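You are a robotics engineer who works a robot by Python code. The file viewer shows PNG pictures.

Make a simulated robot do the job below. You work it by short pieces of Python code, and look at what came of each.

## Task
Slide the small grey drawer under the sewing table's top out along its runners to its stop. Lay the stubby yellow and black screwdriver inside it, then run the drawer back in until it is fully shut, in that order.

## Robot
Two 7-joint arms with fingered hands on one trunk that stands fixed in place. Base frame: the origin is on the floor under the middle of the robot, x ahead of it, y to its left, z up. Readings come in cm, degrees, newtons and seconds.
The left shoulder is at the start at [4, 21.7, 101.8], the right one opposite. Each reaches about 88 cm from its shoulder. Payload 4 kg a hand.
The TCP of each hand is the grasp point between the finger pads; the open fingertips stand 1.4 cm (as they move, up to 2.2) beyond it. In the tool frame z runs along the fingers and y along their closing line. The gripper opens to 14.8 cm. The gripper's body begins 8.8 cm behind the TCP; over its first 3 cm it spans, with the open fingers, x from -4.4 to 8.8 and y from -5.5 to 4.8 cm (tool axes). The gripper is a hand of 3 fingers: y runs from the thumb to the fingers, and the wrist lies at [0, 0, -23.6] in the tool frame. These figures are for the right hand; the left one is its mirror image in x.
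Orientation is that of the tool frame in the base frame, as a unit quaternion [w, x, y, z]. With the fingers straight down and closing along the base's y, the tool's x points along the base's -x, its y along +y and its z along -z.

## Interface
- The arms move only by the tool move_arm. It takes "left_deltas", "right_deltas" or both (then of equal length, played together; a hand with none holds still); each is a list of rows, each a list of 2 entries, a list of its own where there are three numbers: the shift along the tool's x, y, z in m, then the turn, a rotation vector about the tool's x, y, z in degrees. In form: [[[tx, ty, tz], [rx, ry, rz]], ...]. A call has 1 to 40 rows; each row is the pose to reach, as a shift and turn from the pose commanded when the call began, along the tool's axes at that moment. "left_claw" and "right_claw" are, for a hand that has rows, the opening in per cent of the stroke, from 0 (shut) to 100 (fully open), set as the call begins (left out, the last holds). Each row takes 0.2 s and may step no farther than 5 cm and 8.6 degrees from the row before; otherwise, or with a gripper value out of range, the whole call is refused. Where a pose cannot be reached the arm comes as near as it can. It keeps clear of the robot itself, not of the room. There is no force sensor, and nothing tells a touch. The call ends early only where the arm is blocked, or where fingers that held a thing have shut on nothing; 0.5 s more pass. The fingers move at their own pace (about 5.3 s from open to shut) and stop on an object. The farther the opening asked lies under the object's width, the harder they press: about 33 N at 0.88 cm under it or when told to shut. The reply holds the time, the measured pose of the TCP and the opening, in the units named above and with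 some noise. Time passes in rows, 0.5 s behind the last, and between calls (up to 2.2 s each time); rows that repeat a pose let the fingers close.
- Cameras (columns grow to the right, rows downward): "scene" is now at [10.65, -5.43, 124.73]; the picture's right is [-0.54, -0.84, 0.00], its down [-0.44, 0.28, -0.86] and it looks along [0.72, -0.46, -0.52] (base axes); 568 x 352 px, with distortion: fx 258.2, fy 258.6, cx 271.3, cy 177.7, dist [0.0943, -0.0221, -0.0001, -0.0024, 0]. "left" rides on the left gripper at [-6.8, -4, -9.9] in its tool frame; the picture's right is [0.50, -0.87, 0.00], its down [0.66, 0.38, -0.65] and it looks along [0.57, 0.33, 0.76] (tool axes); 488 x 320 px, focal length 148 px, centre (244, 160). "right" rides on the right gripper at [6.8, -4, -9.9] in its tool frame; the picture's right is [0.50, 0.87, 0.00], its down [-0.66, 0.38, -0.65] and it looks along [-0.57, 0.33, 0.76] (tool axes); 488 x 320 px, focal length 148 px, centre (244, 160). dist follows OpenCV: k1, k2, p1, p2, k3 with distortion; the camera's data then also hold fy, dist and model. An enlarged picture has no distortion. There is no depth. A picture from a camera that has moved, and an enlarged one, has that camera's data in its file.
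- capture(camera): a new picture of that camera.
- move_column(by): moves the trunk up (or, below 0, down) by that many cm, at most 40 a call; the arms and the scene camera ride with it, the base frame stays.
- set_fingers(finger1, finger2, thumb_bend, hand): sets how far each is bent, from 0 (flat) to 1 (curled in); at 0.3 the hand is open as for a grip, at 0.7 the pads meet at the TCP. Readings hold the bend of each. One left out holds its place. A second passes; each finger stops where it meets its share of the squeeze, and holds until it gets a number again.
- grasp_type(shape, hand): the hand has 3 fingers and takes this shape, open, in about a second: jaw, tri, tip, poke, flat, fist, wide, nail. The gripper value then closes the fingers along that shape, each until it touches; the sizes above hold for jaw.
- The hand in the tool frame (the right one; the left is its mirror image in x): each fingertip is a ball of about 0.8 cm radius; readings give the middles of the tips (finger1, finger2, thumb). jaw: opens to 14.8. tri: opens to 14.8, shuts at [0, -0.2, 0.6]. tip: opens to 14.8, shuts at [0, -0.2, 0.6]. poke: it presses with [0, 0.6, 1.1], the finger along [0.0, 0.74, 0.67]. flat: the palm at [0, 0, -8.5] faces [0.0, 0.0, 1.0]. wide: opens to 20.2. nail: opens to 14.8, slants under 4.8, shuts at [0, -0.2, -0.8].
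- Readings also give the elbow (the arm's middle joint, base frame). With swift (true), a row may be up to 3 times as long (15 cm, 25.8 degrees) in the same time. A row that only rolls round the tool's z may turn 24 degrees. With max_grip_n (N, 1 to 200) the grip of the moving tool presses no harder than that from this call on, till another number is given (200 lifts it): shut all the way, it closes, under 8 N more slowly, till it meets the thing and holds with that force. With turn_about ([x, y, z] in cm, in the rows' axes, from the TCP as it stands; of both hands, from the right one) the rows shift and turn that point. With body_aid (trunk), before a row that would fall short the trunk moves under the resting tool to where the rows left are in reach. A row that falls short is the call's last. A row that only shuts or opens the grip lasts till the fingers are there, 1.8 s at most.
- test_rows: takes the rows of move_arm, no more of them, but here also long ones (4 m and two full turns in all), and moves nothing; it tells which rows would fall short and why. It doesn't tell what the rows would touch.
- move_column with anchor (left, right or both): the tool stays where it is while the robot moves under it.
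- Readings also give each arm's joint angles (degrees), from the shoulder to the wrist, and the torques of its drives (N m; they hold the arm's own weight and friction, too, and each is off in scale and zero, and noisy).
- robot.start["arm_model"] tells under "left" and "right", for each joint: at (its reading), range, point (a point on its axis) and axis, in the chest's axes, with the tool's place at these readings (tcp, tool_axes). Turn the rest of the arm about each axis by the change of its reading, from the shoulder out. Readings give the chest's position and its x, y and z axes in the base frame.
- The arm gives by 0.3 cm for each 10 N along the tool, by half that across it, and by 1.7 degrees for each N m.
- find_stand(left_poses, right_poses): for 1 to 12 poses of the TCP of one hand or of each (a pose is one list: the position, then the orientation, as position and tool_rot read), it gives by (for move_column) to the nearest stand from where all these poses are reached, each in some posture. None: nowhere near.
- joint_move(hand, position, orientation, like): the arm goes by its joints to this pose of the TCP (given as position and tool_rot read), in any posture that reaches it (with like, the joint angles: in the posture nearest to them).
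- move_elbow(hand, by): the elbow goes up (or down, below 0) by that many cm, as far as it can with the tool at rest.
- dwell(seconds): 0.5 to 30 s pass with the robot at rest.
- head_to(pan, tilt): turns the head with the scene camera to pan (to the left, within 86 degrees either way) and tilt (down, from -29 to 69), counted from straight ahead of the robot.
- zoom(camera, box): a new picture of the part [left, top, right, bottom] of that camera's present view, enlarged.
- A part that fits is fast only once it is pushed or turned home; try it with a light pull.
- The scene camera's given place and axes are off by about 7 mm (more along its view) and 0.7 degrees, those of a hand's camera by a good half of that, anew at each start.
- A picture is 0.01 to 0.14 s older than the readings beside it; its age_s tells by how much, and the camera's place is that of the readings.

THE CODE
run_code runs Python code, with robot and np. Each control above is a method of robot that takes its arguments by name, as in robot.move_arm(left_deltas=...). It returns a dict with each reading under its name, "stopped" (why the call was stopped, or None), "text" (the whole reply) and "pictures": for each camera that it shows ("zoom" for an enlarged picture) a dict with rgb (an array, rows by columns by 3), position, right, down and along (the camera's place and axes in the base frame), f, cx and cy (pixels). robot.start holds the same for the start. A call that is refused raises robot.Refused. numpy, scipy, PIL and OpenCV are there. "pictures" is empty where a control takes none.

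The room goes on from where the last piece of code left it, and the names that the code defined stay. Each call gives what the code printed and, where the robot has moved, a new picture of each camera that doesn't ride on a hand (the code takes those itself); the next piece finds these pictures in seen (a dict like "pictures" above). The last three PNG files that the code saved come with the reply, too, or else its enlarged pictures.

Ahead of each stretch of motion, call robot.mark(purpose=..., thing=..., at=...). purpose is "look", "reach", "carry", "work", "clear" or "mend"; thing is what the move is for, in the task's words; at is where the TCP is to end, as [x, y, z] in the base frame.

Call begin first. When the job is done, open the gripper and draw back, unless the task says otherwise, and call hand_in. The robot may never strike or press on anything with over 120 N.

Request:
begin()

```text
The code runs in /workdir/runs/start0.
clock: 0.0
left_position: [45.08, -3.64, 95.68]
left_tool_rot: [-0.001, -0.002, 1.0, 0.0]
left_gripper_width: 14.78
left_shape: jaw
left_bend: [0.3, 0.3, 0.3]
left_fingertips: [[-7.1, 4.11, 0.62], [7.08, 4.11, 0.6], [-0.01, -8.19, 0.57]]
left_joint angles: [113.5, 7.4, -90.0, 87.4, -105.0, 115.0, -47.3]
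left_joint torques: [15.93, 2.07, 6.71, -1.28, -0.01, 0.08, 0.14]
left_elbow: [37.47, 23.46, 116.4]
right_position: [34.27, -39.46, 104.27]
right_tool_rot: [-0.001, 0.0, 1.0, 0.002]
right_gripper_width: 14.79
right_shape: jaw
right_bend: [0.3, 0.3, 0.3]
right_fingertips: [[7.13, 4.23, 0.62], [-7.11, 4.17, 0.6], [0.04, -8.19, 0.57]]
right_joint angles: [-1.7, 130.7, 17.5, 107.4, -82.2, 108.9, 79.5]
right_joint torques: [8.58, 8.53, 4.18, -2.74, -0.06, 0.17, 0.01]
right_elbow: [7.52, -48.92, 126.08]
trunk travel left (down, up): [-18.7, 31.9]
chest position: [0.48, -0.2, 101.55]
chest axes: [[1.0, 0.0002, -0.0037], [-0.0002, 1.0, 0.0018], [0.0037, -0.0018, 1.0]]
head pan, tilt: [-32.4, 30.9]
at 0 s; pictures: scene
```

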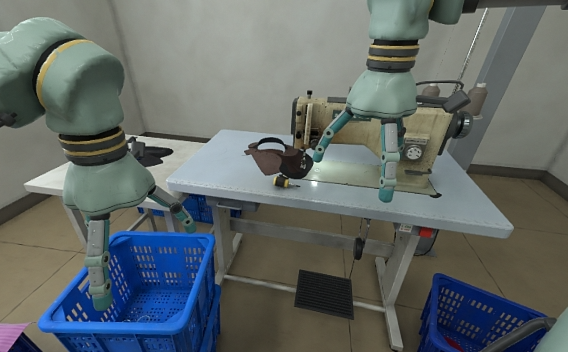

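```python
print(robot.start.keys())
print(robot.start['arm_model'])
from PIL import Image
def save(p,name,scale=1):
    im=Image.fromarray(np.asarray(p['rgb']).astype('uint8'))
    if scale!=1: im=im.resize((int(im.width*scale),int(im.height*scale)),Image.LANCZOS)
    im.save(name)
def info(p): return {k:v for k,v in p.items() if k!='rgb'}
s0=robot.start['pictures']['scene']; print(info(s0)); save(s0,'s0.png',2.5)
z1=robot.zoom(camera='scene',box=[180,160,300,240])['pictures']['zoom']; print(info(z1),z1['rgb'].shape); save(z1,'z1.png')
z2=robot.zoom(camera='scene',box=[240,135,340,200])['pictures']['zoom']; print(info(z2)); save(z2,'z2.png')
```

```text
dict_keys(['stopped', 'text', 'clock', 'left_position', 'left_tool_rot', 'left_gripper_width', 'left_shape', 'left_bend', 'left_fingertips', 'left_joint angles', 'left_joint torques', 'left_elbow', 'right_position', 'right_tool_rot', 'right_gripper_width', 'right_shape', 'right_bend', 'right_fingertips', 'right_joint angles', 'right_joint torques', 'right_elbow', 'trunk travel left (down, up)', 'chest position', 'chest axes', 'head pan, tilt', 'pictures', 'arm_model'])
{'left': {'at': [113.55, 7.43, -90.04, 87.42, -105.05, 115.04, -47.29], 'range': [[-66.0, 170.0], [-23.0, 147.0], [-147.0, 147.0], [2.0, 144.0], [-164.0, 164.0], [-164.0, 164.0], [-172.0, 172.0]], 'point': [[3.63, 14.82, 0.07], [3.63, 21.84, 0.06], [13.57, 23.26, 4.43], [37.13, 23.61, 14.8], [41.26, 15.38, 16.62], [44.27, -3.22, 17.97], [44.3, -3.24, 12.47]], 'axis': [[0.0, -1.0, 0.0018], [-0.4029, 0.0016, 0.9153], [-0.9076, -0.1301, -0.3993], [0.4028, -0.0009, -0.9153], [-0.1595, 0.9846, -0.0712], [0.5834, 0.6387, 0.5017], [-0.0059, 0.0031, 1.0]], 'slides': [False, False, False, False, False, False, False], 'tcp': [44.41, -3.29, -5.6], 'tool_axes': [[-1.0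, -0.0015, -0.0059], [-0.0015, 1.0, -0.0031], [0.0059, -0.0031, -1.0]]}, 'right': {'at': [-1.66, 130.68, 17.49, 107.41, -82.16, 108.95, 79.53], 'range': [[-66.0, 170.0], [-23.0, 147.0], [-147.0, 147.0], [2.0, 144.0], [-164.0, 164.0], [-164.0, 164.0], [-172.0, 172.0]], 'point': [[3.63, -14.46, 0.12], [3.63, -21.48, 0.13], [3.81, -29.77, 7.29], [7.11, -48.54, 24.59], [16.12, -46.86, 26.64], [33.31, -39.04, 26.61], [33.35, -39.06, 21.11]], 'axis': [[0.0, -1.0, 0.0018], [-0.9997, 0.0001, 0.0253], [0.0165, -0.7572, 0.653], [-0.2822, 0.623, 0.7296], [0.9104, 0.4138, -0.0013], [0.1623, 0.85, -0.5011], [0.0071, -0.0025, -1.0]], 'slides': [False, False, False, False, False, False, False], 'tcp': [33.48, -39.1, 3.05], 'tool_axes': [[-1.0, 0.0017, -0.0071], [0.0017, 1.0, -0.0024], [0.0071, -0.0025, -1.0]]}}
{'position': array([ 10.65,  -5.43, 124.73]), 'right': array([-5.362e-01, -8.441e-01,  5.000e-04]), 'down': array([-0.436 ,  0.2765, -0.8564]), 'along': array([ 0.7228, -0.4594, -0.5163]), 'f': 258.2, 'cx': 271.3, 'cy': 177.7, 'fy': 258.6, 'dist': array([ 0.0943, -0.0221, -0.0001, -0.0024,  0.    ]), 'model': 'radial', 'age_s': 0.025}
{'position': array([ 10.65,  -5.43, 124.73]), 'right': array([-5.362e-01, -8.441e-01,  5.000e-04]), 'down': array([-0.436 ,  0.2765, -0.8564]), 'along': array([ 0.7228, -0.4594, -0.5163]), 'f': 1140.9, 'cx': 419.4, 'cy': 77.8, 'age_s': 0.025} (351, 568, 3)
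{'position': array([ 10.65,  -5.43, 124.73]), 'right': array([-5.362e-01, -8.441e-01,  5.000e-04]), 'down': array([-0.436 ,  0.2765, -0.8564]), 'along': array([ 0.7228, -0.4594, -0.5163]), 'f': 1398.9, 'cx': 183.3, 'cy': 230.4, 'age_s': 0.025}
at 0 s; pictures: s0.png, z1.png, z2.png
```

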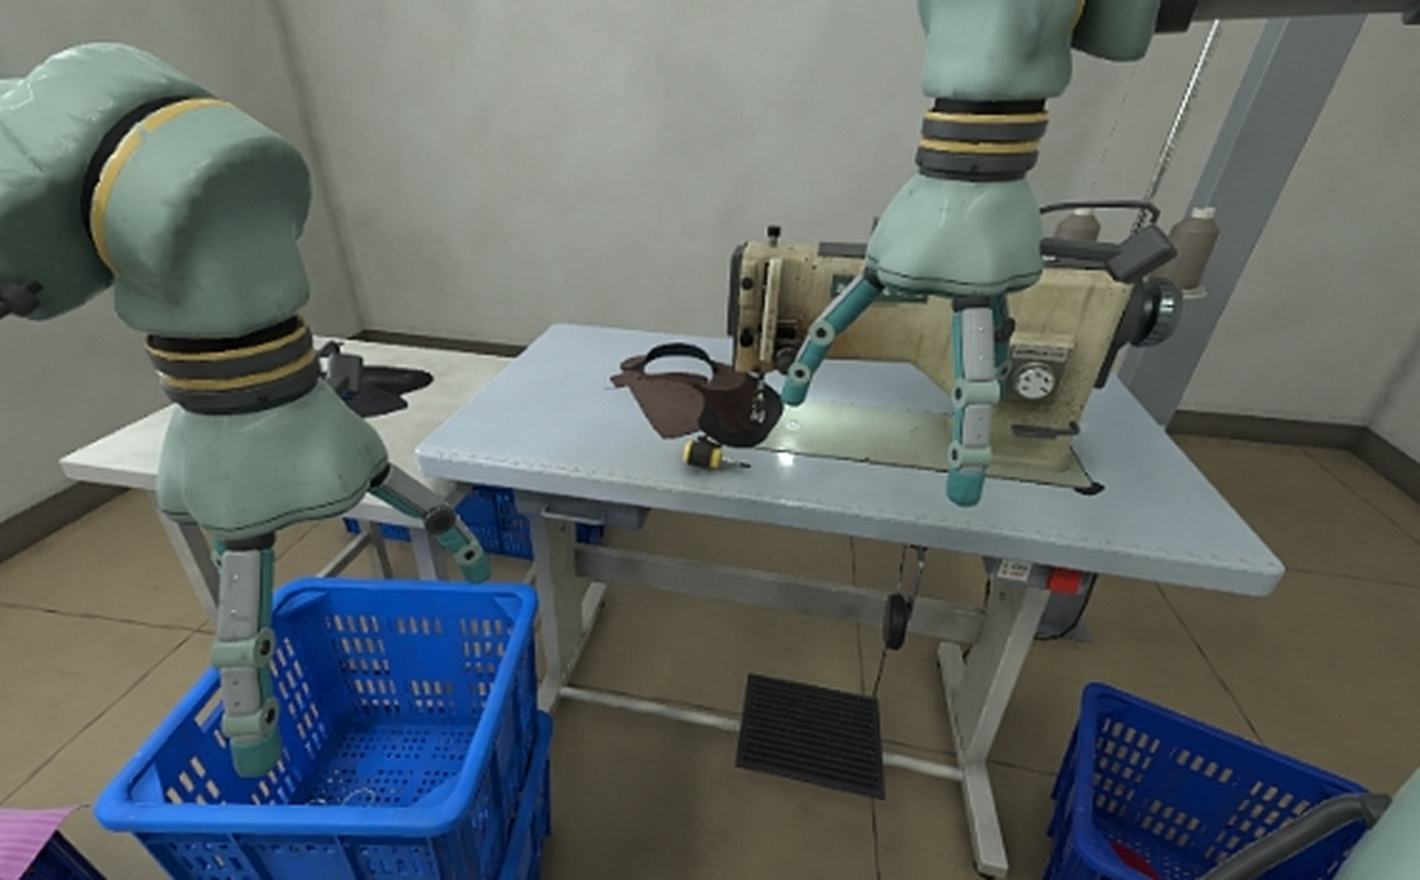

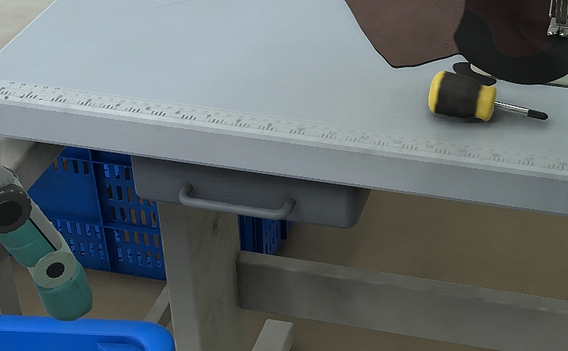

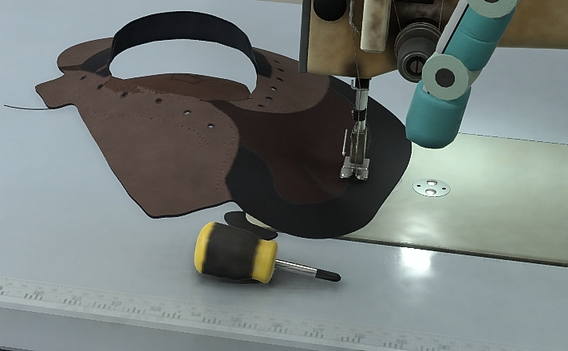

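```python
l0=robot.capture(camera='left')['pictures']['left']; r0=robot.capture(camera='right')['pictures']['right']
print(info(l0)); print(info(r0))
save(l0,'l0.png',2.5); save(r0,'r0.png',2.5)
z3=robot.zoom(camera='scene',box=[200,185,265,225])['pictures']['zoom']; print(info(z3)); save(z3,'z3.png',2)
```

```text
{'position': array([ 51.92,  -7.61, 105.63]), 'right': array([-0.4985, -0.8669,  0.0014]), 'down': array([-0.6549,  0.3777,  0.6545]), 'along': array([-0.5679,  0.3254, -0.756 ]), 'f': 147.7, 'cx': 244.0, 'cy': 160.0, 'age_s': 0.04}
{'position': array([ 27.38, -43.29, 114.21]), 'right': array([-0.4988,  0.8667,  0.0019]), 'down': array([0.6564, 0.3764, 0.6539]), 'along': array([ 0.5661,  0.3274, -0.7566]), 'f': 147.7, 'cx': 244.0, 'cy': 160.0, 'age_s': 0.039}
{'position': array([ 10.65,  -5.43, 124.73]), 'right': array([-5.362e-01, -8.441e-01,  5.000e-04]), 'down': array([-0.436 ,  0.2765, -0.8564]), 'along': array([ 0.7228, -0.4594, -0.5163]), 'f': 2273.0, 'cx': 622.5, 'cy': -63.5, 'age_s': 0.025}
at 0 s; pictures: l0.png, r0.png, z3.png
```

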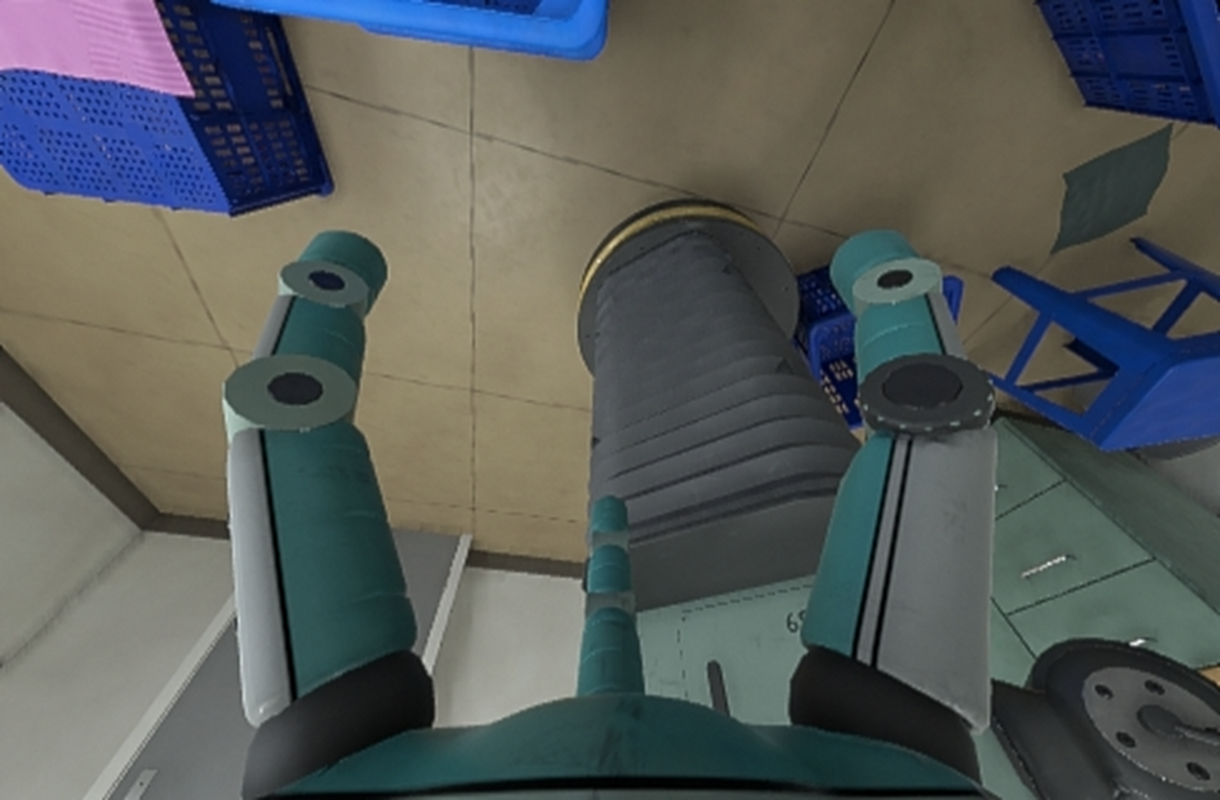

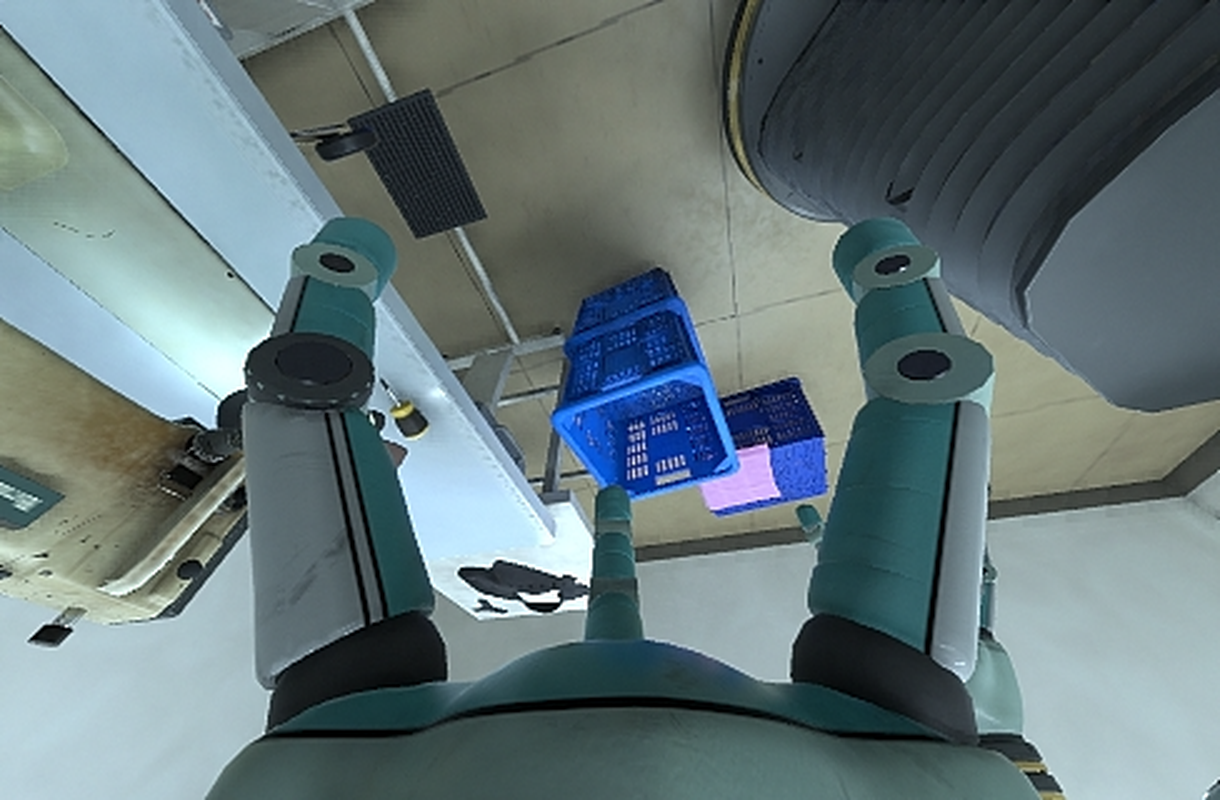

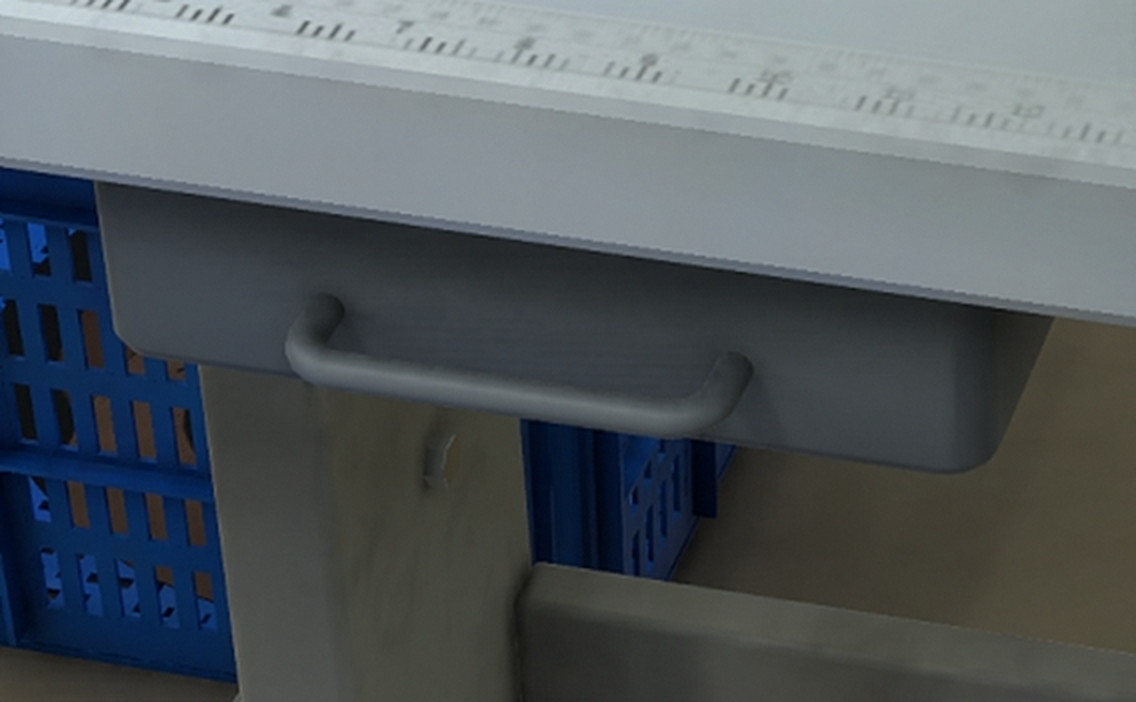

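```python
rz1=robot.zoom(camera='right',box=[145,145,245,225])['pictures']['zoom']; print(info(rz1),rz1['rgb'].shape); save(rz1,'rz1.png',2.5)
rz2=robot.zoom(camera='right',box=[200,95,340,215])['pictures']['zoom']; print(info(rz2)); save(rz2,'rz2.png',2.5)
z4=robot.zoom(camera='scene',box=[150,160,240,220])['pictures']['zoom']; print(info(z4)); save(z4,'z4.png',2)
```

```text
{'position': array([ 27.38, -43.29, 114.21]), 'right': array([-0.4988,  0.8667,  0.0019]), 'down': array([0.6564, 0.3764, 0.6539]), 'along': array([ 0.5661,  0.3274, -0.7566]), 'f': 590.7, 'cx': 440.0, 'cy': 60.0, 'age_s': 0.039} (320, 488, 3)
{'position': array([ 27.38, -43.29, 114.21]), 'right': array([-0.4988,  0.8667,  0.0019]), 'down': array([0.6564, 0.3764, 0.6539]), 'along': array([ 0.5661,  0.3274, -0.7566]), 'f': 393.8, 'cx': 174.7, 'cy': 173.3, 'age_s': 0.039}
{'position': array([ 10.65,  -5.43, 124.73]), 'right': array([-5.362e-01, -8.441e-01,  5.000e-04]), 'down': array([-0.436 ,  0.2765, -0.8564]), 'along': array([ 0.7228, -0.4594, -0.5163]), 'f': 1518.3, 'cx': 724.0, 'cy': 103.5, 'age_s': 0.025}
at 0 s; pictures: rz1.png, rz2.png, z4.png
```

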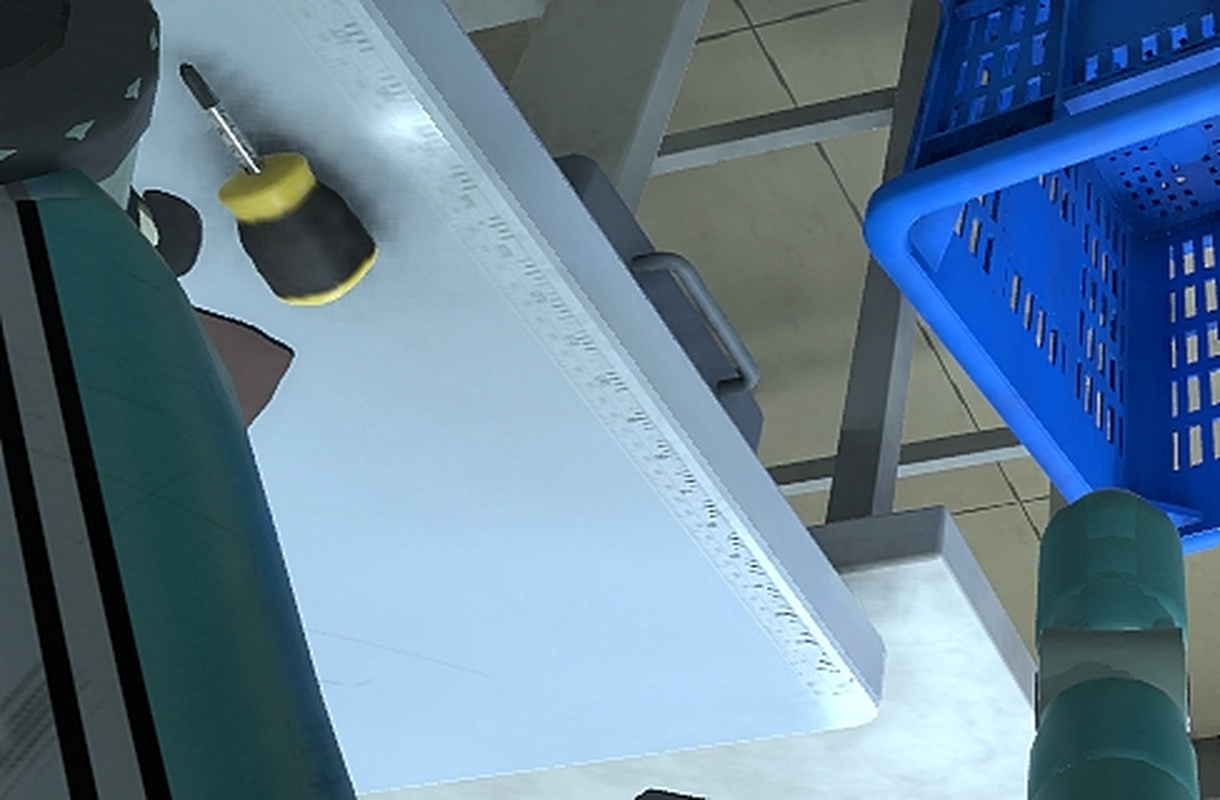

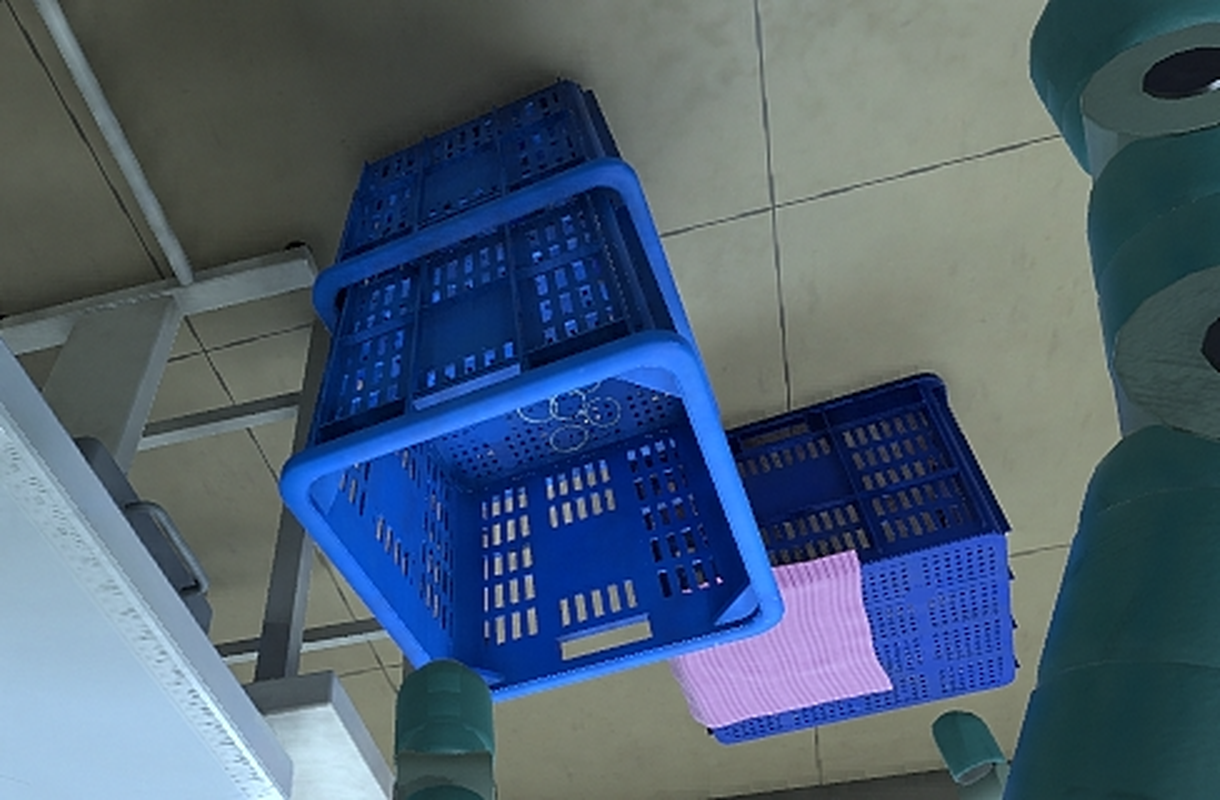

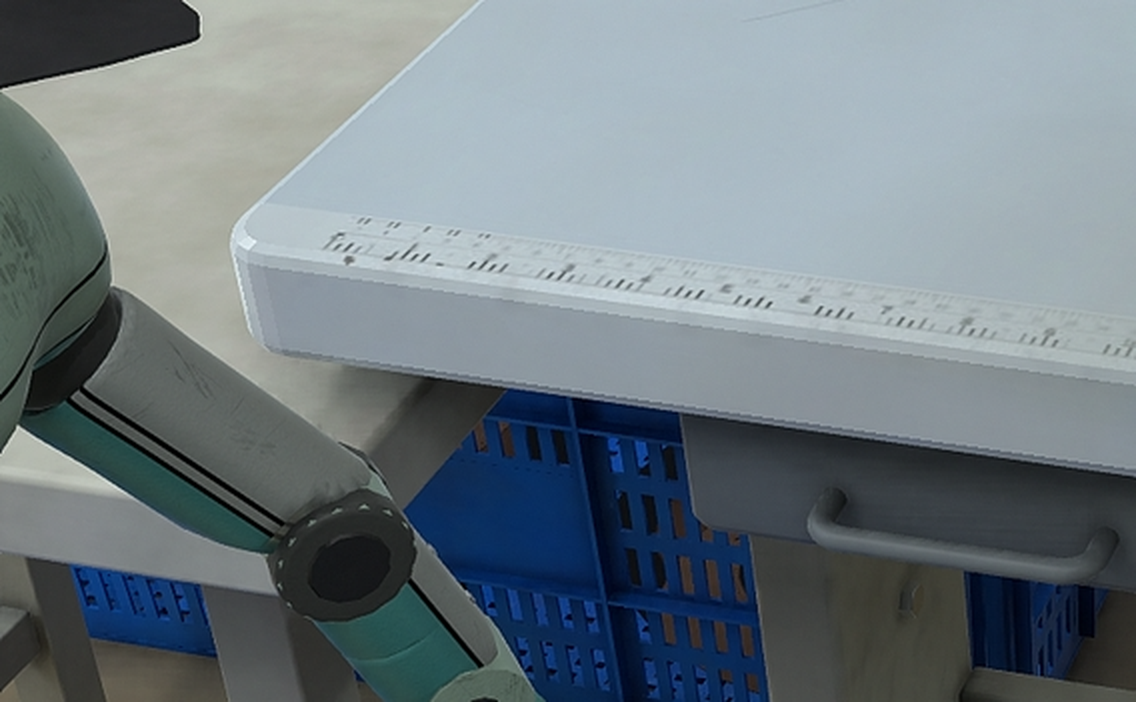

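```python
import cv2
from scipy.spatial.transform import Rotation as Rot, Slerp
np.set_printoptions(precision=2,suppress=True,linewidth=150)
def ray(p,u,v,s=1):
    if s!=1: u=(u+.5)/s-.5; v=(v+.5)/s-.5
    if 'dist' in p:
        K=np.array([[p['f'],0,p['cx']],[0,p['fy'],p['cy']],[0,0,1]])
        x,y=cv2.undistortPoints(np.array([[[u,v]]],float),K,np.array(p['dist']))[0,0]
    else: x=(u-p['cx'])/p['f']; y=(v-p['cy'])/p['f']
    d=x*np.array(p['right'])+y*np.array(p['down'])+np.array(p['along'])
    return np.array(p['position'],float),d/np.linalg.norm(d)
def tri(*rs):
    A=np.zeros((3,3));b=np.zeros(3)
    for o,d in rs:
        M=np.eye(3)-np.outer(d,d);A+=M;b+=M@o
    P=np.linalg.solve(A,b)
    return P,np.array([np.linalg.norm(np.cross(P-o,d)) for o,d in rs])
def atz(r,z): o,d=r; return o+d*(z-o[2])/d[2]
def proj(p,P,s=1):
    q=np.asarray(P,float)-p['position']; c=np.array([q@p['right'],q@p['down'],q@p['along']])
    if 'dist' in p:
        K=np.array([[p['f'],0,p['cx']],[0,p['fy'],p['cy']],[0,0,1]])
        uv=cv2.projectPoints(c[None,None],np.zeros(3),np.zeros(3),K,np.array(p['dist']))[0][0,0]
    else: uv=np.array([p['cx']+p['f']*c[0]/c[2],p['cy']+p['f']*c[1]/c[2]])
    return (uv+.5)*s-.5
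print('sd tip',tri(ray(z2,341,278),ray(rz1,184,65,2.5)))
print('sd shaft root',tri(ray(z2,275,263),ray(rz1,255,170,2.5)))
print('leather corner',tri(ray(z2,153,217),ray(rz1,294,352,2.5)))
print('handle root L',tri(ray(z3,326,310,2),ray(rz1,722,388,2.5)))
print('handle root R',tri(ray(z3,733,368,2),ray(rz1,636,265,2.5)))
print('handle bend L',tri(ray(z3,308,358,2),ray(rz1,751,379,2.5)))
print('handle bend R',tri(ray(z3,697,415,2),ray(rz1,676,263,2.5)))
print('table corner top',tri(ray(z4,240,240,2),ray(rz1,876,714,2.5)))
print('table corner bot',tri(ray(z4,263,348,2),ray(rz1,886,655,2.5)))
print('drawer bot R corner',tri(ray(z3,970,470,2),ray(rz1,585,157,2.5)))
print('crate c1',tri(ray(s0,528,592,2.5),ray(rz2,290,480,2.5)))
print('crate c2',tri(ray(s0,452,818,2.5),ray(rz2,680,348,2.5)))
print('crate c3',tri(ray(s0,108,812,2.5),ray(rz2,772,618,2.5)))
print('pedal',tri(ray(s0,737,766,2.5),ray(r0,487,217,2.5)),tri(ray(s0,885,798,2.5),ray(r0,428,89,2.5)))
```

```text
sd tip (array([ 68.88, -54.7 ,  75.25]), array([0.34, 0.34]))
sd shaft root (array([ 72.13, -51.75,  75.66]), array([0.32, 0.32]))
leather corner (array([ 82.8 , -48.91,  74.7 ]), array([0.33, 0.33]))
handle root L (array([ 87.07, -30.95,  66.16]), array([0.49, 0.49]))
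handle root R (array([ 80.83, -37.49,  66.02]), array([0.45, 0.45]))
handle bend L (array([ 85.63, -29.95,  66.21]), array([0.49, 0.49]))
handle bend R (array([ 79.43, -35.97,  66.33]), array([0.45, 0.45]))
table corner top (array([ 97.59, -16.72,  74.97]), array([0.6, 0.6]))
table corner bot (array([ 97.38, -16.6 ,  71.38]), array([0.39, 0.39]))
drawer bot R corner (array([ 77.82, -41.45,  63.64]), array([0.45, 0.45]))
crate c1 (array([ 83.5 , -25.36,  54.66]), array([0.79, 0.79]))
crate c2 (array([55.35, -6.96, 56.6 ]), array([0.6, 0.6]))
crate c3 (array([76.34, 21.45, 55.5 ]), array([0.67, 0.67]))
pedal (array([ 70.88, -58.62,   1.25]), array([1.08, 1.08])) (array([ 50.62, -78.6 ,   2.23]), array([1.24, 1.24]))
at 0 s; pictures: none, as the robot has not moved
```

```python
zt=74.6
pts=[atz(ray(z4,300,256,2),zt),atz(ray(z4,1130,372,2),zt),atz(ray(s0,1275,570,2.5),zt)]
print(pts); d=pts[2]-pts[0]; print(np.degrees(np.arctan2(d[1],d[0])),np.linalg.norm(d))
pts=[atz(ray(z4,300,358,2),71.2),atz(ray(z4,1130,476,2),71.2),atz(ray(s0,1262,595,2.5),71.2)]
print(pts); d=pts[2]-pts[0]; print(np.degrees(np.arctan2(d[1],d[0])),np.linalg.norm(d))
pts=[atz(ray(rz1,880,632,2.5),71.2),atz(ray(rz1,443,0,2.5),71.2),atz(ray(r0,197,0,2.5),71.2)]
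print(pts); d=pts[2]-pts[0]; print(np.degrees(np.arctan2(d[1],d[0])),np.linalg.norm(d))
print('left edge',atz(ray(z4,240,225,2),zt),atz(ray(s0,553,324,2.5),zt))
AM=robot.start['arm_model']
def fk(side,q,chest=None,full=False):
    m=AM[side]; R=np.eye(3); t=np.zeros(3); P=[]
    for i in range(7):
        p=np.array(m['point'][i]);a=np.array(m['axis'][i]);a=a/np.linalg.norm(a)
        P.append(R@p+t)
        Ri=Rot.from_rotvec(a*np.radians(q[i]-m['at'][i])).as_matrix()
        t=R@(p-Ri@p)+t; R=R@Ri
    cp=np.array(robot.start['chest position']) if chest is None else np.array(chest)
    C=np.array(robot.start['chest axes']).T
    pos=cp+C@(R@np.array(m['tcp'])+t); Rt=C@R@np.array(m['tool_axes']).T
    if full: return pos,Rt,[cp+C@p for p in P]
    return pos,Rt
print(fk('right',AM['right']['at'],full=True))
def q2R(q): return Rot.from_quat([q[1],q[2],q[3],q[0]]).as_matrix()
def R2q(R):
    q=Rot.from_matrix(R).as_quat(); return [float(q[3]),float(q[0]),float(q[1]),float(q[2])]
def toolR(yaw,pitch,roll=0):
    # z along heading yaw, pitched down; roll 0: thumb (-y) up
    y,p=np.radians([yaw,pitch]); z=np.array([np.cos(y)*np.cos(p),np.sin(y)*np.cos(p),-np.sin(p)])
    x=np.array([np.sin(y),-np.cos(y),0]); yy=np.cross(z,x)
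    return np.c_[x,yy,z]@Rot.from_euler('z',roll,degrees=True).as_matrix()
H=np.array([82.4,-32.9,66.2])
for yaw in(-45,-35,-25):
  for pitch in (10,20,30,40):
    for roll in (0,180):
        r=robot.find_stand(right_poses=[list(map(float,H))+R2q(toolR(yaw,pitch,roll))])
        print(yaw,pitch,roll,r['text'][:100].replace('\n',' '))
```

```text
[array([ 97.51, -18.26,  74.6 ]), array([ 77.94, -37.13,  74.6 ]), array([ 23.59, -90.97,  74.6 ])]
-135.47341830552102 103.6813460756228
[array([ 97.23, -17.54,  71.2 ]), array([ 77.6 , -36.75,  71.2 ]), array([ 23.38, -90.73,  71.2 ])]
-135.25299446213467 103.97283935395697
[array([ 94.97, -17.94,  71.2 ]), array([ 65.02, -48.35,  71.2 ]), array([ 39.47, -74.11,  71.2 ])]
-134.65868515909793 78.96832582233078
left edge [100.41 -17.15  74.6 ] [137.97 -54.16  74.6 ]
(array([ 33.98, -39.3 , 104.41]), array([[-1.,  0.,  0.],
       [ 0.,  1., -0.],
       [-0., -0., -1.]]), [array([  4.11, -14.66, 101.63]), array([  4.11, -21.68, 101.63]), array([  4.32, -29.98, 108.77]), array([  7.69, -48.78, 126.03]), array([ 16.71, -47.1 , 128.05]), array([ 33.9 , -39.28, 127.97]), array([ 33.92, -39.29, 122.47])])
-45 10 0 by: None
-45 10 180 by: None
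-45 20 0 by: None
-45 20 180 by: None
-45 30 0 by: None
-45 30 180 by: None
-45 40 0 by: None
-45 40 180 by: None
-35 10 0 by: None
-35 10 180 by: None
-35 20 0 by: None
-35 20 180 by: None
-35 30 0 by: None
-35 30 180 by: None
-35 40 0 by: None
-35 40 180 by: None
-25 10 0 by: -10.0
-25 10 180 by: -10.0
-25 20 0 by: -10.0
-25 20 180 by: -10.0
-25 30 0 by: None
-25 30 180 by: None
-25 40 0 by: None
-25 40 180 by: None
at 0 s; pictures: scene
```

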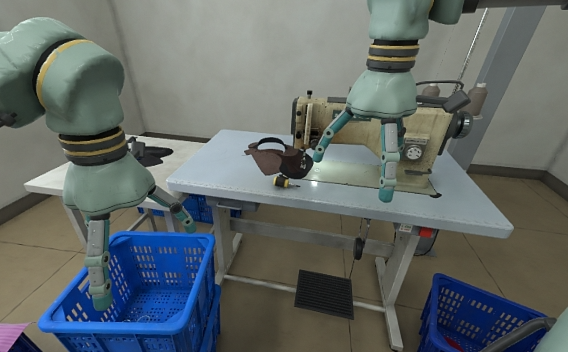

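```python
from scipy.optimize import least_squares
def ik(side,pos,R,q0,dz=0,w=0.002):
    ch=np.array(robot.start['chest position'])+[0,0,dz]
    lo,hi=np.array(AM[side]['range']).T
    q0=np.clip(np.array(q0,float),lo+.1,hi-.1)
    def f(q):
        p,Rt=fk(side,q,ch)
        return np.r_[p-pos,20*Rot.from_matrix(Rt@R.T).as_rotvec(),w*(q-q0)]
    s=least_squares(f,q0,bounds=(lo,hi))
    return s.x,np.linalg.norm(s.fun[:6])
def rowsfor(p0,R0,poses):
    return [[list(map(float,R0.T@(np.asarray(p)-p0)/100)),list(map(float,Rot.from_matrix(R0.T@R).as_rotvec(degrees=True)))] for p,R in poses]
pR=np.array(robot.start['right_position']); RR=q2R(robot.start['right_tool_rot'])
pL=np.array(robot.start['left_position']); RL=q2R(robot.start['left_tool_rot'])
for yaw in(-45,-40,-35,-30,-25):
  for pitch in (5,15,25):
    R=toolR(yaw,pitch); W=H-23.6*R[:,2]
    r=robot.find_stand(right_poses=[list(map(float,H))+R2q(R)])
    print(yaw,pitch,[round(np.linalg.norm(W-[4.1,-21.7,101.7+dz]),1) for dz in(-5,-10,-15,-18)],r['text'])
for yaw in(-45,-35,-30):
    print(robot.test_rows(right_deltas=rowsfor(pR,RR,[(H,toolR(yaw,15))]))['text'])
    print(robot.test_rows(right_deltas=rowsfor(pR,RR,[(H+[0,0,18],toolR(yaw,15))]))['text'])
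```

```text
-45 5 [np.float64(68.1), np.float64(66.2), np.float64(64.6), np.float64(63.8)] by: None
-45 15 [np.float64(67.0), np.float64(65.3), np.float64(64.0), np.float64(63.4)] by: None
-45 25 [np.float64(66.5), np.float64(65.2), np.float64(64.2), np.float64(63.7)] by: None
-40 5 [np.float64(66.8), np.float64(64.8), np.float64(63.2), np.float64(62.4)] by: None
-40 15 [np.float64(65.6), np.float64(63.9), np.float64(62.6), np.float64(62.0)] by: None
-40 25 [np.float64(65.3), np.float64(63.9), np.float64(62.9), np.float64(62.4)] by: None
-35 5 [np.float64(65.6), np.float64(63.6), np.float64(61.9), np.float64(61.1)] by: None
-35 15 [np.float64(64.5), np.float64(62.7), np.float64(61.4), np.float64(60.7)] by: None
-35 25 [np.float64(64.2), np.float64(62.7), np.float64(61.7), np.float64(61.3)] by: None
-30 5 [np.float64(64.5), np.float64(62.5), np.float64(60.8), np.float64(60.0)] by: None
-30 15 [np.float64(63.4), np.float64(61.7), np.float64(60.3), np.float64(59.7)] by: None
-30 25 [np.float64(63.2), np.float64(61.8), np.float64(60.7), np.float64(60.3)] by: None
-25 5 [np.float64(63.7), np.float64(61.6), np.float64(59.9), np.float64(59.1)] by: None
-25 15 [np.float64(62.6), np.float64(60.8), np.float64(59.4), np.float64(58.8)] by: -10.0
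-25 25 [np.float64(62.4), np.float64(61.0), np.float64(59.9), np.float64(59.4)] by: -10.0
right hand would fall short: row 1 (row 1: joint 1, 2 at its end (1 is at the shoulder); short by 27.1 cm and 38.0 degrees; the last pose is in reach with the trunk moved by -15.0 cm; with body_aid the robot looks for a place from which the rows are in reach)
right fingertips at the last pose, as now bent (base frame): [[77.0, -37.7, 62.3], [87.1, -27.7, 62.3], [84.3, -34.9, 74.2]]
right hand would fall short: row 1 (row 1: joint 1, 2 at its end (1 is at the shoulder); short by 19.8 cm and 32.0 degrees; another posture of the arm reaches the last pose; with body_aid the robot looks for a place from which the rows are in reach)
right fingertips at the last pose, as now bent (base frame): [[77.0, -37.7, 80.3], [87.0, -27.6, 80.3], [84.2, -34.8, 92.2]]
right hand would fall short: row 1 (row 1: joint 1, 2 at its end (1 is at the shoulder); short by 25.2 cm and 37.0 degrees; the last pose is in reach with the trunk moved by -5.0 cm; with body_aid the robot looks for a place from which the rows are in reach)
right fingertips at the last pose, as now bent (base frame): [[77.9, -38.6, 62.4], [86.1, -27.0, 62.3], [84.6, -34.6, 74.2]]
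right hand would fall short: row 1 (row 1: joint 1, 2 at its end (1 is at the shoulder); short by 16.6 cm and 29.0 degrees; another posture of the arm reaches the last pose; with body_aid the robot looks for a place from which the rows are in reach)
right fingertips at the last pose, as now bent (base frame): [[77.9, -38.5, 80.4], [86.0, -26.9, 80.3], [84.5, -34.5, 92.2]]
right hand would fall short: row 1 (row 1: joint 1, 2 at its end (1 is at the shoulder); short by 24.2 cm and 37.0 degrees; the last pose is in reach with the trunk moved by -5.0 cm; with body_aid the robot looks for a place from which the rows are in reach)
right fingertips at the last pose, as now bent (base frame): [[78.4, -39.0, 62.4], [85.5, -26.7, 62.3], [84.7, -34.4, 74.2]]
right hand would fall short: row 1 (row 1: joint 1, 2 at its end (1 is at the shoulder); short by 15.0 cm and 26.0 degrees; another posture of the arm reaches the last pose; with body_aid the robot looks for a place from which the rows are in reach)
right fingertips at the last pose, as now bent (base frame): [[78.4, -38.9, 80.4], [85.5, -26.6, 80.3], [84.6, -34.3, 92.2]]
at 0 s; pictures: scene
```

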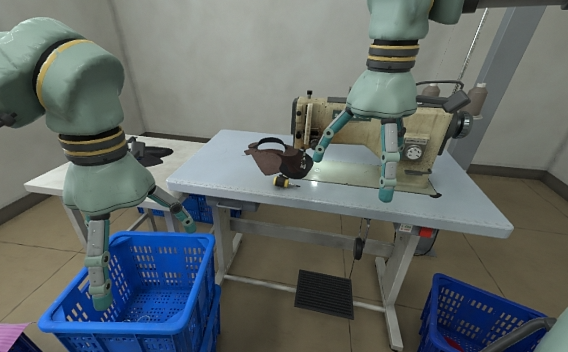

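```python
n=np.array([1,-1,0])/np.sqrt(2); e=np.array([1,1,0])/np.sqrt(2); Z=np.array([0,0,1.])
def nez(p): return np.array([p@n,p@e,p[2]])
def P(a,b,c): return a*n+b*e+c*Z
Rh=toolR(-40,15)
pre=H-8*Rh[:,2]
print(pre,nez(pre),nez(H))
rng=np.random.default_rng(0)
sols=[]
for k in range(40):
    q0=[rng.uniform(40,100),rng.uniform(0,40),rng.uniform(-100,100),70,rng.uniform(-160,160),rng.uniform(-120,120),rng.uniform(-170,170)]
    q,er=ik('right',pre,Rh,q0,-17)
    if er<.05:
        el=fk('right',q,np.array(robot.start['chest position'])+[0,0,-17],True)[2][3]
        sols.append((q,el))
for q,el in sorted(sols,key=lambda s:(s[0][5]>0,s[0][2])): print(q.round(0),el.round(0))
```

```text
[ 76.48 -27.93  68.27] [73.83 34.33 68.27] [81.53 35.   66.2 ]
[  93.   18. -118.   69.   56.  -99.  -37.] [ 40. -30.  85.]
[  92.   19. -115.   69.   55. -100.  -38.] [ 40. -31.  84.]
[  83.   21.  -98.   69.   45. -104.  -46.] [ 39. -32.  80.]
[  82.   21.  -96.   69.   44. -105.  -47.] [ 39. -32.  80.]
[  79.   21.  -89.   69.   40. -105.  -51.] [ 39. -32.  78.]
[  63.   16.  -56.   69.   14. -103.  -73.] [ 37. -30.  70.]
[ 58.  12. -44.  69.   4. -99. -82.] [ 36. -28.  68.]
[ 55.   9. -36.  69.  -4. -95. -88.] [ 35. -26.  66.]
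[  50.  -13.    6.   69.  -43.  -67. -120.] [ 33. -14.  64.]
[  51.  -19.   17.   69.  -52.  -59. -127.] [ 33. -11.  65.]
[  52.  -23.   25.   69.  -59.  -53. -131.] [33. -9. 66.]
[  52.  -23.   25.   69.  -59.  -53. -131.] [33. -9. 66.]
[  52.  -23.   25.   69.  -59.  -53. -131.] [33. -9. 66.]
[  52.  -23.   25.   69.  -59.  -53. -131.] [33. -9. 66.]
[  52.  -23.   25.   69.  -59.  -53. -131.] [33. -9. 66.]
[  52.  -23.   25.   69.  -59.  -53. -131.] [33. -9. 66.]
[ 102.   10. -141.   69. -164.   88.  100.] [ 40. -26.  90.]
[ 102.   10. -141.   69. -164.   88.  100.] [ 40. -26.  90.]
[ 102.   10. -141.   69. -164.   88.  100.] [ 40. -26.  90.]
[ 102.   10. -141.   69. -164.   88.  100.] [ 40. -26.  90.]
[ 102.   10. -141.   69. -164.   88.  100.] [ 40. -26.  90.]
[  86.   20. -104.   69.  164.  103.   72.] [ 39. -32.  82.]
[ 80.  21. -91.  69. 154. 105.  64.] [ 39. -32.  78.]
[ 74.  21. -79.  69. 145. 106.  56.] [ 38. -32.  75.]
[ 54.   6. -30.  69. 116.  92.  32.] [ 35. -24.  65.]
[ 50.  -6.  -7.  69. 106.  77.  25.] [ 34. -18.  63.]
[ 49. -11.   3.  69. 102.  70.  23.] [ 33. -15.  64.]
[ 51. -20.  19.  69.  95.  57.  21.] [ 33. -10.  65.]
[ 52. -23.  25.  69.  93.  53.  21.] [33. -9. 66.]
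[ 52. -23.  25.  69.  93.  53.  21.] [33. -9. 66.]
[ 52. -23.  25.  69.  93.  53.  21.] [33. -9. 66.]
[ 52. -23.  25.  69.  93.  53.  21.] [33. -9. 66.]
[ 52. -23.  25.  69.  93.  53.  21.] [33. -9. 66.]
[ 52. -23.  25.  69.  93.  53.  21.] [33. -9. 66.]
at 0 s; pictures: none, as the robot has not moved
```

```python
def interp(p0,R0,p1,R1,N):
    sl=Slerp([0,1],Rot.from_matrix([R0,R1]))
    return [(p0+(p1-p0)*t,sl(t).as_matrix()) for t in np.linspace(0,1,N+1)[1:]]
def ik3(side,pos,R,q0,dz,q3):
    ch=np.array(robot.start['chest position'])+[0,0,dz]
    def f(q):
        p,Rt=fk(side,q,ch)
        return np.r_[p-pos,20*Rot.from_matrix(Rt@R.T).as_rotvec(),0.0005*(q-q0),0.01*(q[2]-q3)]
    s=least_squares(f,q0); return s.x,np.linalg.norm(s.fun[:6])
def sdR(zn,ze,roll):
    z=zn*n+ze*e-np.sqrt(1-zn*zn-ze*ze)*Z
    y=-(e-(e@z)*z); y/=np.linalg.norm(y); x=np.cross(y,z)
    return np.c_[x,y,z]@Rot.from_euler('z',roll,degrees=True).as_matrix()
S=np.array([73.8,-50.2,76.6])
for qs in ([30,]*0+[70,19,-70,69,26,-105,-62],[70,19,-70,69,139,105,51]):
  for roll in (0,120):
    Rs=sdR(.47,.12,roll); Sg=S-1.2*Rs[:,2]
    Rp=Rot.from_euler('z',20,degrees=True).as_matrix()@Rs
    way=[(pre,Rh,-17),(H,Rh,-17),(H-18*n,Rh,-17),(H-22*n+3*Z,Rh,-17),(Sg-8*Rs[:,2],Rs,-6),(Sg,Rs,-6),(P(75,35,82),Rp,-6),(P(75,35,67.5),Rp,-6),(P(70,35,80),Rp,-6),(H-22*n,Rh,-17)]
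    q=np.array(qs,float); print('start',qs,'roll',roll,'rot',np.degrees(Rot.from_matrix(Rh.T@Rs).magnitude()))
    for a,b in zip(way[:-1],way[1:]):
        for i,(p,R) in enumerate(interp(a[0],a[1],b[0],b[1],8)):
            q,er=ik3('right',p,R,q,a[2]+(b[2]-a[2])*(i+1)/8,-70)
        print('  ',nez(b[0]).round(0),q.round(0),round(er,2))
```

```text
start [70, 19, -70, 69, 26, -105, -62] roll 0 rot 93.57456019050238
   [82. 35. 66.] [ 72.  14. -70.  43.  15. -78. -72.] 0.0
   [64. 35. 66.] [  64.   15.  -70.   84.   34. -130.  -48.] 0.0
   [60. 35. 69.] [  65.   13.  -70.   90.   46. -147.  -39.] 0.0
   [83. 16. 85.] [  92.   41.  -70.   53.   91. -102. -187.] 0.0
   [87. 17. 78.] [  88.   34.  -70.   32.   84.  -86. -204.] 0.0
   [75. 35. 82.] [  91.   19.  -70.   37.   88.  -92. -203.] 0.0
   [75. 35. 68.] [  78.   19.  -70.   36.   78.  -76. -207.] 0.0
   [70. 35. 80.] [  86.   25.  -70.   59.   88.  -99. -186.] 0.0
   [60. 35. 66.] [  62.   13.  -70.   88.   39. -142.  -41.] 0.0
start [70, 19, -70, 69, 26, -105, -62] roll 120 rot 58.36968879457235
   [82. 35. 66.] [ 72.  14. -70.  43.  15. -78. -72.] 0.0
   [64. 35. 66.] [  64.   15.  -70.   84.   34. -130.  -48.] 0.0
   [60. 35. 69.] [  65.   13.  -70.   90.   46. -147.  -39.] 0.0
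   [83. 16. 85.] [  92.   41.  -70.   53.   91. -102.  -67.] 0.0
   [87. 17. 78.] [ 88.  34. -70.  32.  84. -86. -84.] 0.0
   [75. 35. 82.] [ 91.  19. -70.  37.  88. -92. -83.] 0.0
   [75. 35. 68.] [ 78.  19. -70.  36.  78. -76. -87.] 0.0
   [70. 35. 80.] [ 86.  25. -70.  59.  88. -99. -66.] 0.0
   [60. 35. 66.] [  62.   13.  -70.   88.   39. -142.  -41.] 0.0
start [70, 19, -70, 69, 139, 105, 51] roll 0 rot 93.57456019050238
   [82. 35. 66.] [ 72.  14. -70.  43. 150.  78.  64.] 0.0
   [64. 35. 66.] [ 64.  15. -70.  84. 120. 130.  38.] 0.0
   [60. 35. 69.] [ 65.  13. -70.  90. 107. 147.  23.] 0.0
   [83. 16. 85.] [ 92.  41. -70.  53. 208. 102. -71.] 0.0
   [87. 17. 78.] [ 88.  34. -70.  32. 214.  86. -74.] 0.0
   [75. 35. 82.] [ 91.  19. -70.  37. 214.  92. -78.] 0.0
   [75. 35. 68.] [ 78.  19. -70.  36. 215.  76. -69.] 0.0
   [70. 35. 80.] [ 86.  25. -70.  59. 208.  99. -66.] 0.0
   [60. 35. 66.] [ 62.  13. -70.  88. 109. 142.  28.] 0.0
start [70, 19, -70, 69, 139, 105, 51] roll 120 rot 58.36968879457235
   [82. 35. 66.] [ 72.  14. -70.  43. 150.  78.  64.] 0.0
   [64. 35. 66.] [ 64.  15. -70.  84. 120. 130.  38.] 0.0
   [60. 35. 69.] [ 65.  13. -70.  90. 107. 147.  23.] 0.0
   [83. 16. 85.] [ 92.  41. -70.  53. 208. 102.  49.] 0.0
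   [87. 17. 78.] [ 88.  34. -70.  32. 214.  86.  46.] 0.0
   [75. 35. 82.] [ 91.  19. -70.  37. 214.  92.  42.] 0.0
   [75. 35. 68.] [ 78.  19. -70.  36. 215.  76.  51.] 0.0
   [70. 35. 80.] [ 86.  25. -70.  59. 208.  99.  54.] 0.0
   [60. 35. 66.] [ 62.  13. -70.  88. 109. 142.  28.] 0.0
at 0 s; pictures: none, as the robot has not moved
```

```python
qa=np.array(AM['right']['at']); qb,_=ik3('right',pre,Rh,np.array([70,19,-70,69,26,-105,-62.]),-17,-70)
print(qb)
for t in np.linspace(0,1,11):
    p,R,Ps=fk('right',qa+(qb-qa)*t,full=True)
    a=pR;b=pre+17*Z; dist=np.linalg.norm(np.cross(p-a,(b-a)/np.linalg.norm(b-a)))
    print(round(t,1),p.round(0),nez(p).round(0),'wrist',Ps[5].round(0),'elb',Ps[3].round(0),round(dist,1))
for tgt in ([42,18,95.7],[42,22,95.7]):
    print(robot.test_rows(left_deltas=rowsfor(pL,RL,interp(pL,RL,np.array(tgt),RL,8)))['text'])
```

```text
[  69.58   19.48  -70.     69.4    25.99 -105.26  -62.47]
0.0 [ 34. -39. 104.] [ 52.  -4. 104.] wrist [ 34. -39. 128.] elb [  8. -49. 126.] 0.2
0.1 [ 40. -41. 103.] [ 57.  -1. 103.] wrist [ 32. -48. 125.] elb [  5. -53. 120.] 3.1
0.2 [ 46. -43. 104.] [ 63.   2. 104.] wrist [ 32. -55. 119.] elb [  5. -56. 114.] 7.7
0.3 [ 52. -47. 105.] [ 70.   4. 105.] wrist [ 33. -59. 112.] elb [  5. -58. 107.] 13.4
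0.4 [ 58. -51. 104.] [ 77.   5. 104.] wrist [ 36. -59. 104.] elb [  8. -58. 100.] 19.0
0.5 [ 63. -54. 101.] [ 83.   6. 101.] wrist [ 40. -57.  98.] elb [ 12. -57.  94.] 23.0
0.6 [ 68. -55.  95.] [87. 10. 95.] wrist [ 45. -52.  92.] elb [ 18. -54.  90.] 24.1
0.7 [ 73. -52.  89.] [88. 15. 89.] wrist [ 51. -44.  89.] elb [ 23. -50.  87.] 21.9
0.8 [ 76. -45.  85.] [86. 22. 85.] wrist [ 55. -35.  88.] elb [ 29. -44.  87.] 16.5
0.9 [ 77. -37.  83.] [80. 29. 83.] wrist [ 58. -24.  89.] elb [ 34. -38.  88.] 8.9
1.0 [ 76. -28.  85.] [74. 34. 85.] wrist [ 59. -13.  91.] elb [ 38. -31.  90.] 0.0
every row is in reach
left fingertips at the last pose, as now bent (base frame): [[49.1, 22.2, 95.2], [34.9, 22.2, 95.2], [42.0, 9.9, 95.2]]
every row is in reach
left fingertips at the last pose, as now bent (base frame): [[49.1, 26.2, 95.2], [34.9, 26.2, 95.2], [42.0, 13.9, 95.2]]
at 0 s; pictures: scene
```

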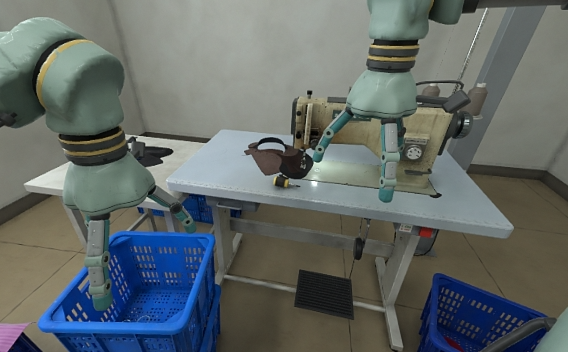

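```python
print('machine: presser foot',nez(atz(ray(z2,355,178),75)),'bed edge',nez(atz(ray(z2,450,252),74.6)),'top screw',nez(tri(ray(s0,773,232,2.5),ray(r0,48,635,2.5))[0]))
for tp,yaw,pit in [(P(70,34,86),-40,15),(P(66,32,87),-40,15),(P(66,32,87),-30,15),(P(66,32,87),-25,25),(P(62,28,88),-25,25),(P(60,24,88),-25,25),(P(66,30,88),-30,30),(P(70,33,87),-30,25)]:
  for q3 in (-70,-50):
    R1=toolR(yaw,pit)
    qb,er=ik3('right',tp,R1,np.array([70,19,-70,69,26,-105,-62.]),0,q3)
    ds=[];ns=[];zs=[]
    for t in np.linspace(0,1,21):
        p,R,Ps=fk('right',qa+(qb-qa)*t,full=True)
        ds.append(np.linalg.norm(np.cross(p-pR,(tp-pR)/np.linalg.norm(tp-pR))));ns.append(p@n);zs.append(p[2])
    print(nez(tp),yaw,pit,qb.round(0),round(er,2),'dev',round(max(ds),1),'nmax',round(max(ns),1),'zmin',round(min(zs),1))
```

```text
machine: presser foot [101.92  10.95  75.  ] bed edge [93.72  3.54 74.6 ] top screw [106.81  11.27 102.95]
[70. 34. 86.] -40 15 [  69.   20.  -70.   78.   31. -117.  -57.] 0.0 dev 24.4 nmax 86.2 zmin 83.7
[70. 34. 86.] -40 15 [  59.   14.  -50.   78.   13. -111.  -74.] 0.0 dev 25.4 nmax 86.5 zmin 85.2
[66. 32. 87.] -40 15 [  67.   22.  -70.   90.   40. -133.  -49.] 0.0 dev 24.1 nmax 83.7 zmin 84.2
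[66. 32. 87.] -40 15 [  56.   15.  -50.   90.   19. -125.  -69.] 0.0 dev 24.5 nmax 83.6 zmin 86.0
[66. 32. 87.] -30 15 [  66.   28.  -70.   98.   35. -120.  -58.] 0.0 dev 20.5 nmax 80.2 zmin 86.2
[66. 32. 87.] -30 15 [  54.   22.  -50.   98.   20. -115.  -77.] 0.0 dev 21.1 nmax 80.4 zmin 86.9
[66. 32. 87.] -25 25 [  71.   31.  -70.  100.   48. -115.  -63.] 0.0 dev 20.7 nmax 79.8 zmin 86.6
[66. 32. 87.] -25 25 [  59.   25.  -50.  100.   38. -117.  -78.] 0.0 dev 22.5 nmax 81.0 zmin 87.0
[62. 28. 88.] -25 25 [  70.   35.  -70.  114.   59. -131.  -51.] 0.0 dev 19.7 nmax 76.4 zmin 87.3
[62. 28. 88.] -25 25 [  57.   28.  -50.  114.   49. -134.  -67.] 0.0 dev 21.3 nmax 77.3 zmin 87.6
[60. 24. 88.] -25 25 [  69.   39.  -70.  124.   66. -141.  -42.] 0.0 dev 18.7 nmax 73.9 zmin 87.1
[60. 24. 88.] -25 25 [  55.   33.  -50.  124.   58. -145.  -57.] 0.0 dev 20.0 nmax 74.8 zmin 87.3
[66. 30. 88.] -30 30 [  74.   32.  -70.  100.   61. -125.  -56.] 0.0 dev 22.3 nmax 81.1 zmin 87.2
[66. 30. 88.] -30 30 [  62.   25.  -50.  100.   51. -130.  -69.] 0.0 dev 24.5 nmax 82.4 zmin 87.4
[70. 33. 87.] -30 25 [  73.   28.  -70.   88.   45. -110.  -66.] 0.0 dev 22.2 nmax 83.7 zmin 86.4
[70. 33. 87.] -30 25 [  62.   23.  -50.   88.   33. -111.  -80.] 0.0 dev 24.3 nmax 84.9 zmin 86.9
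at 0 s; pictures: none, as the robot has not moved
```

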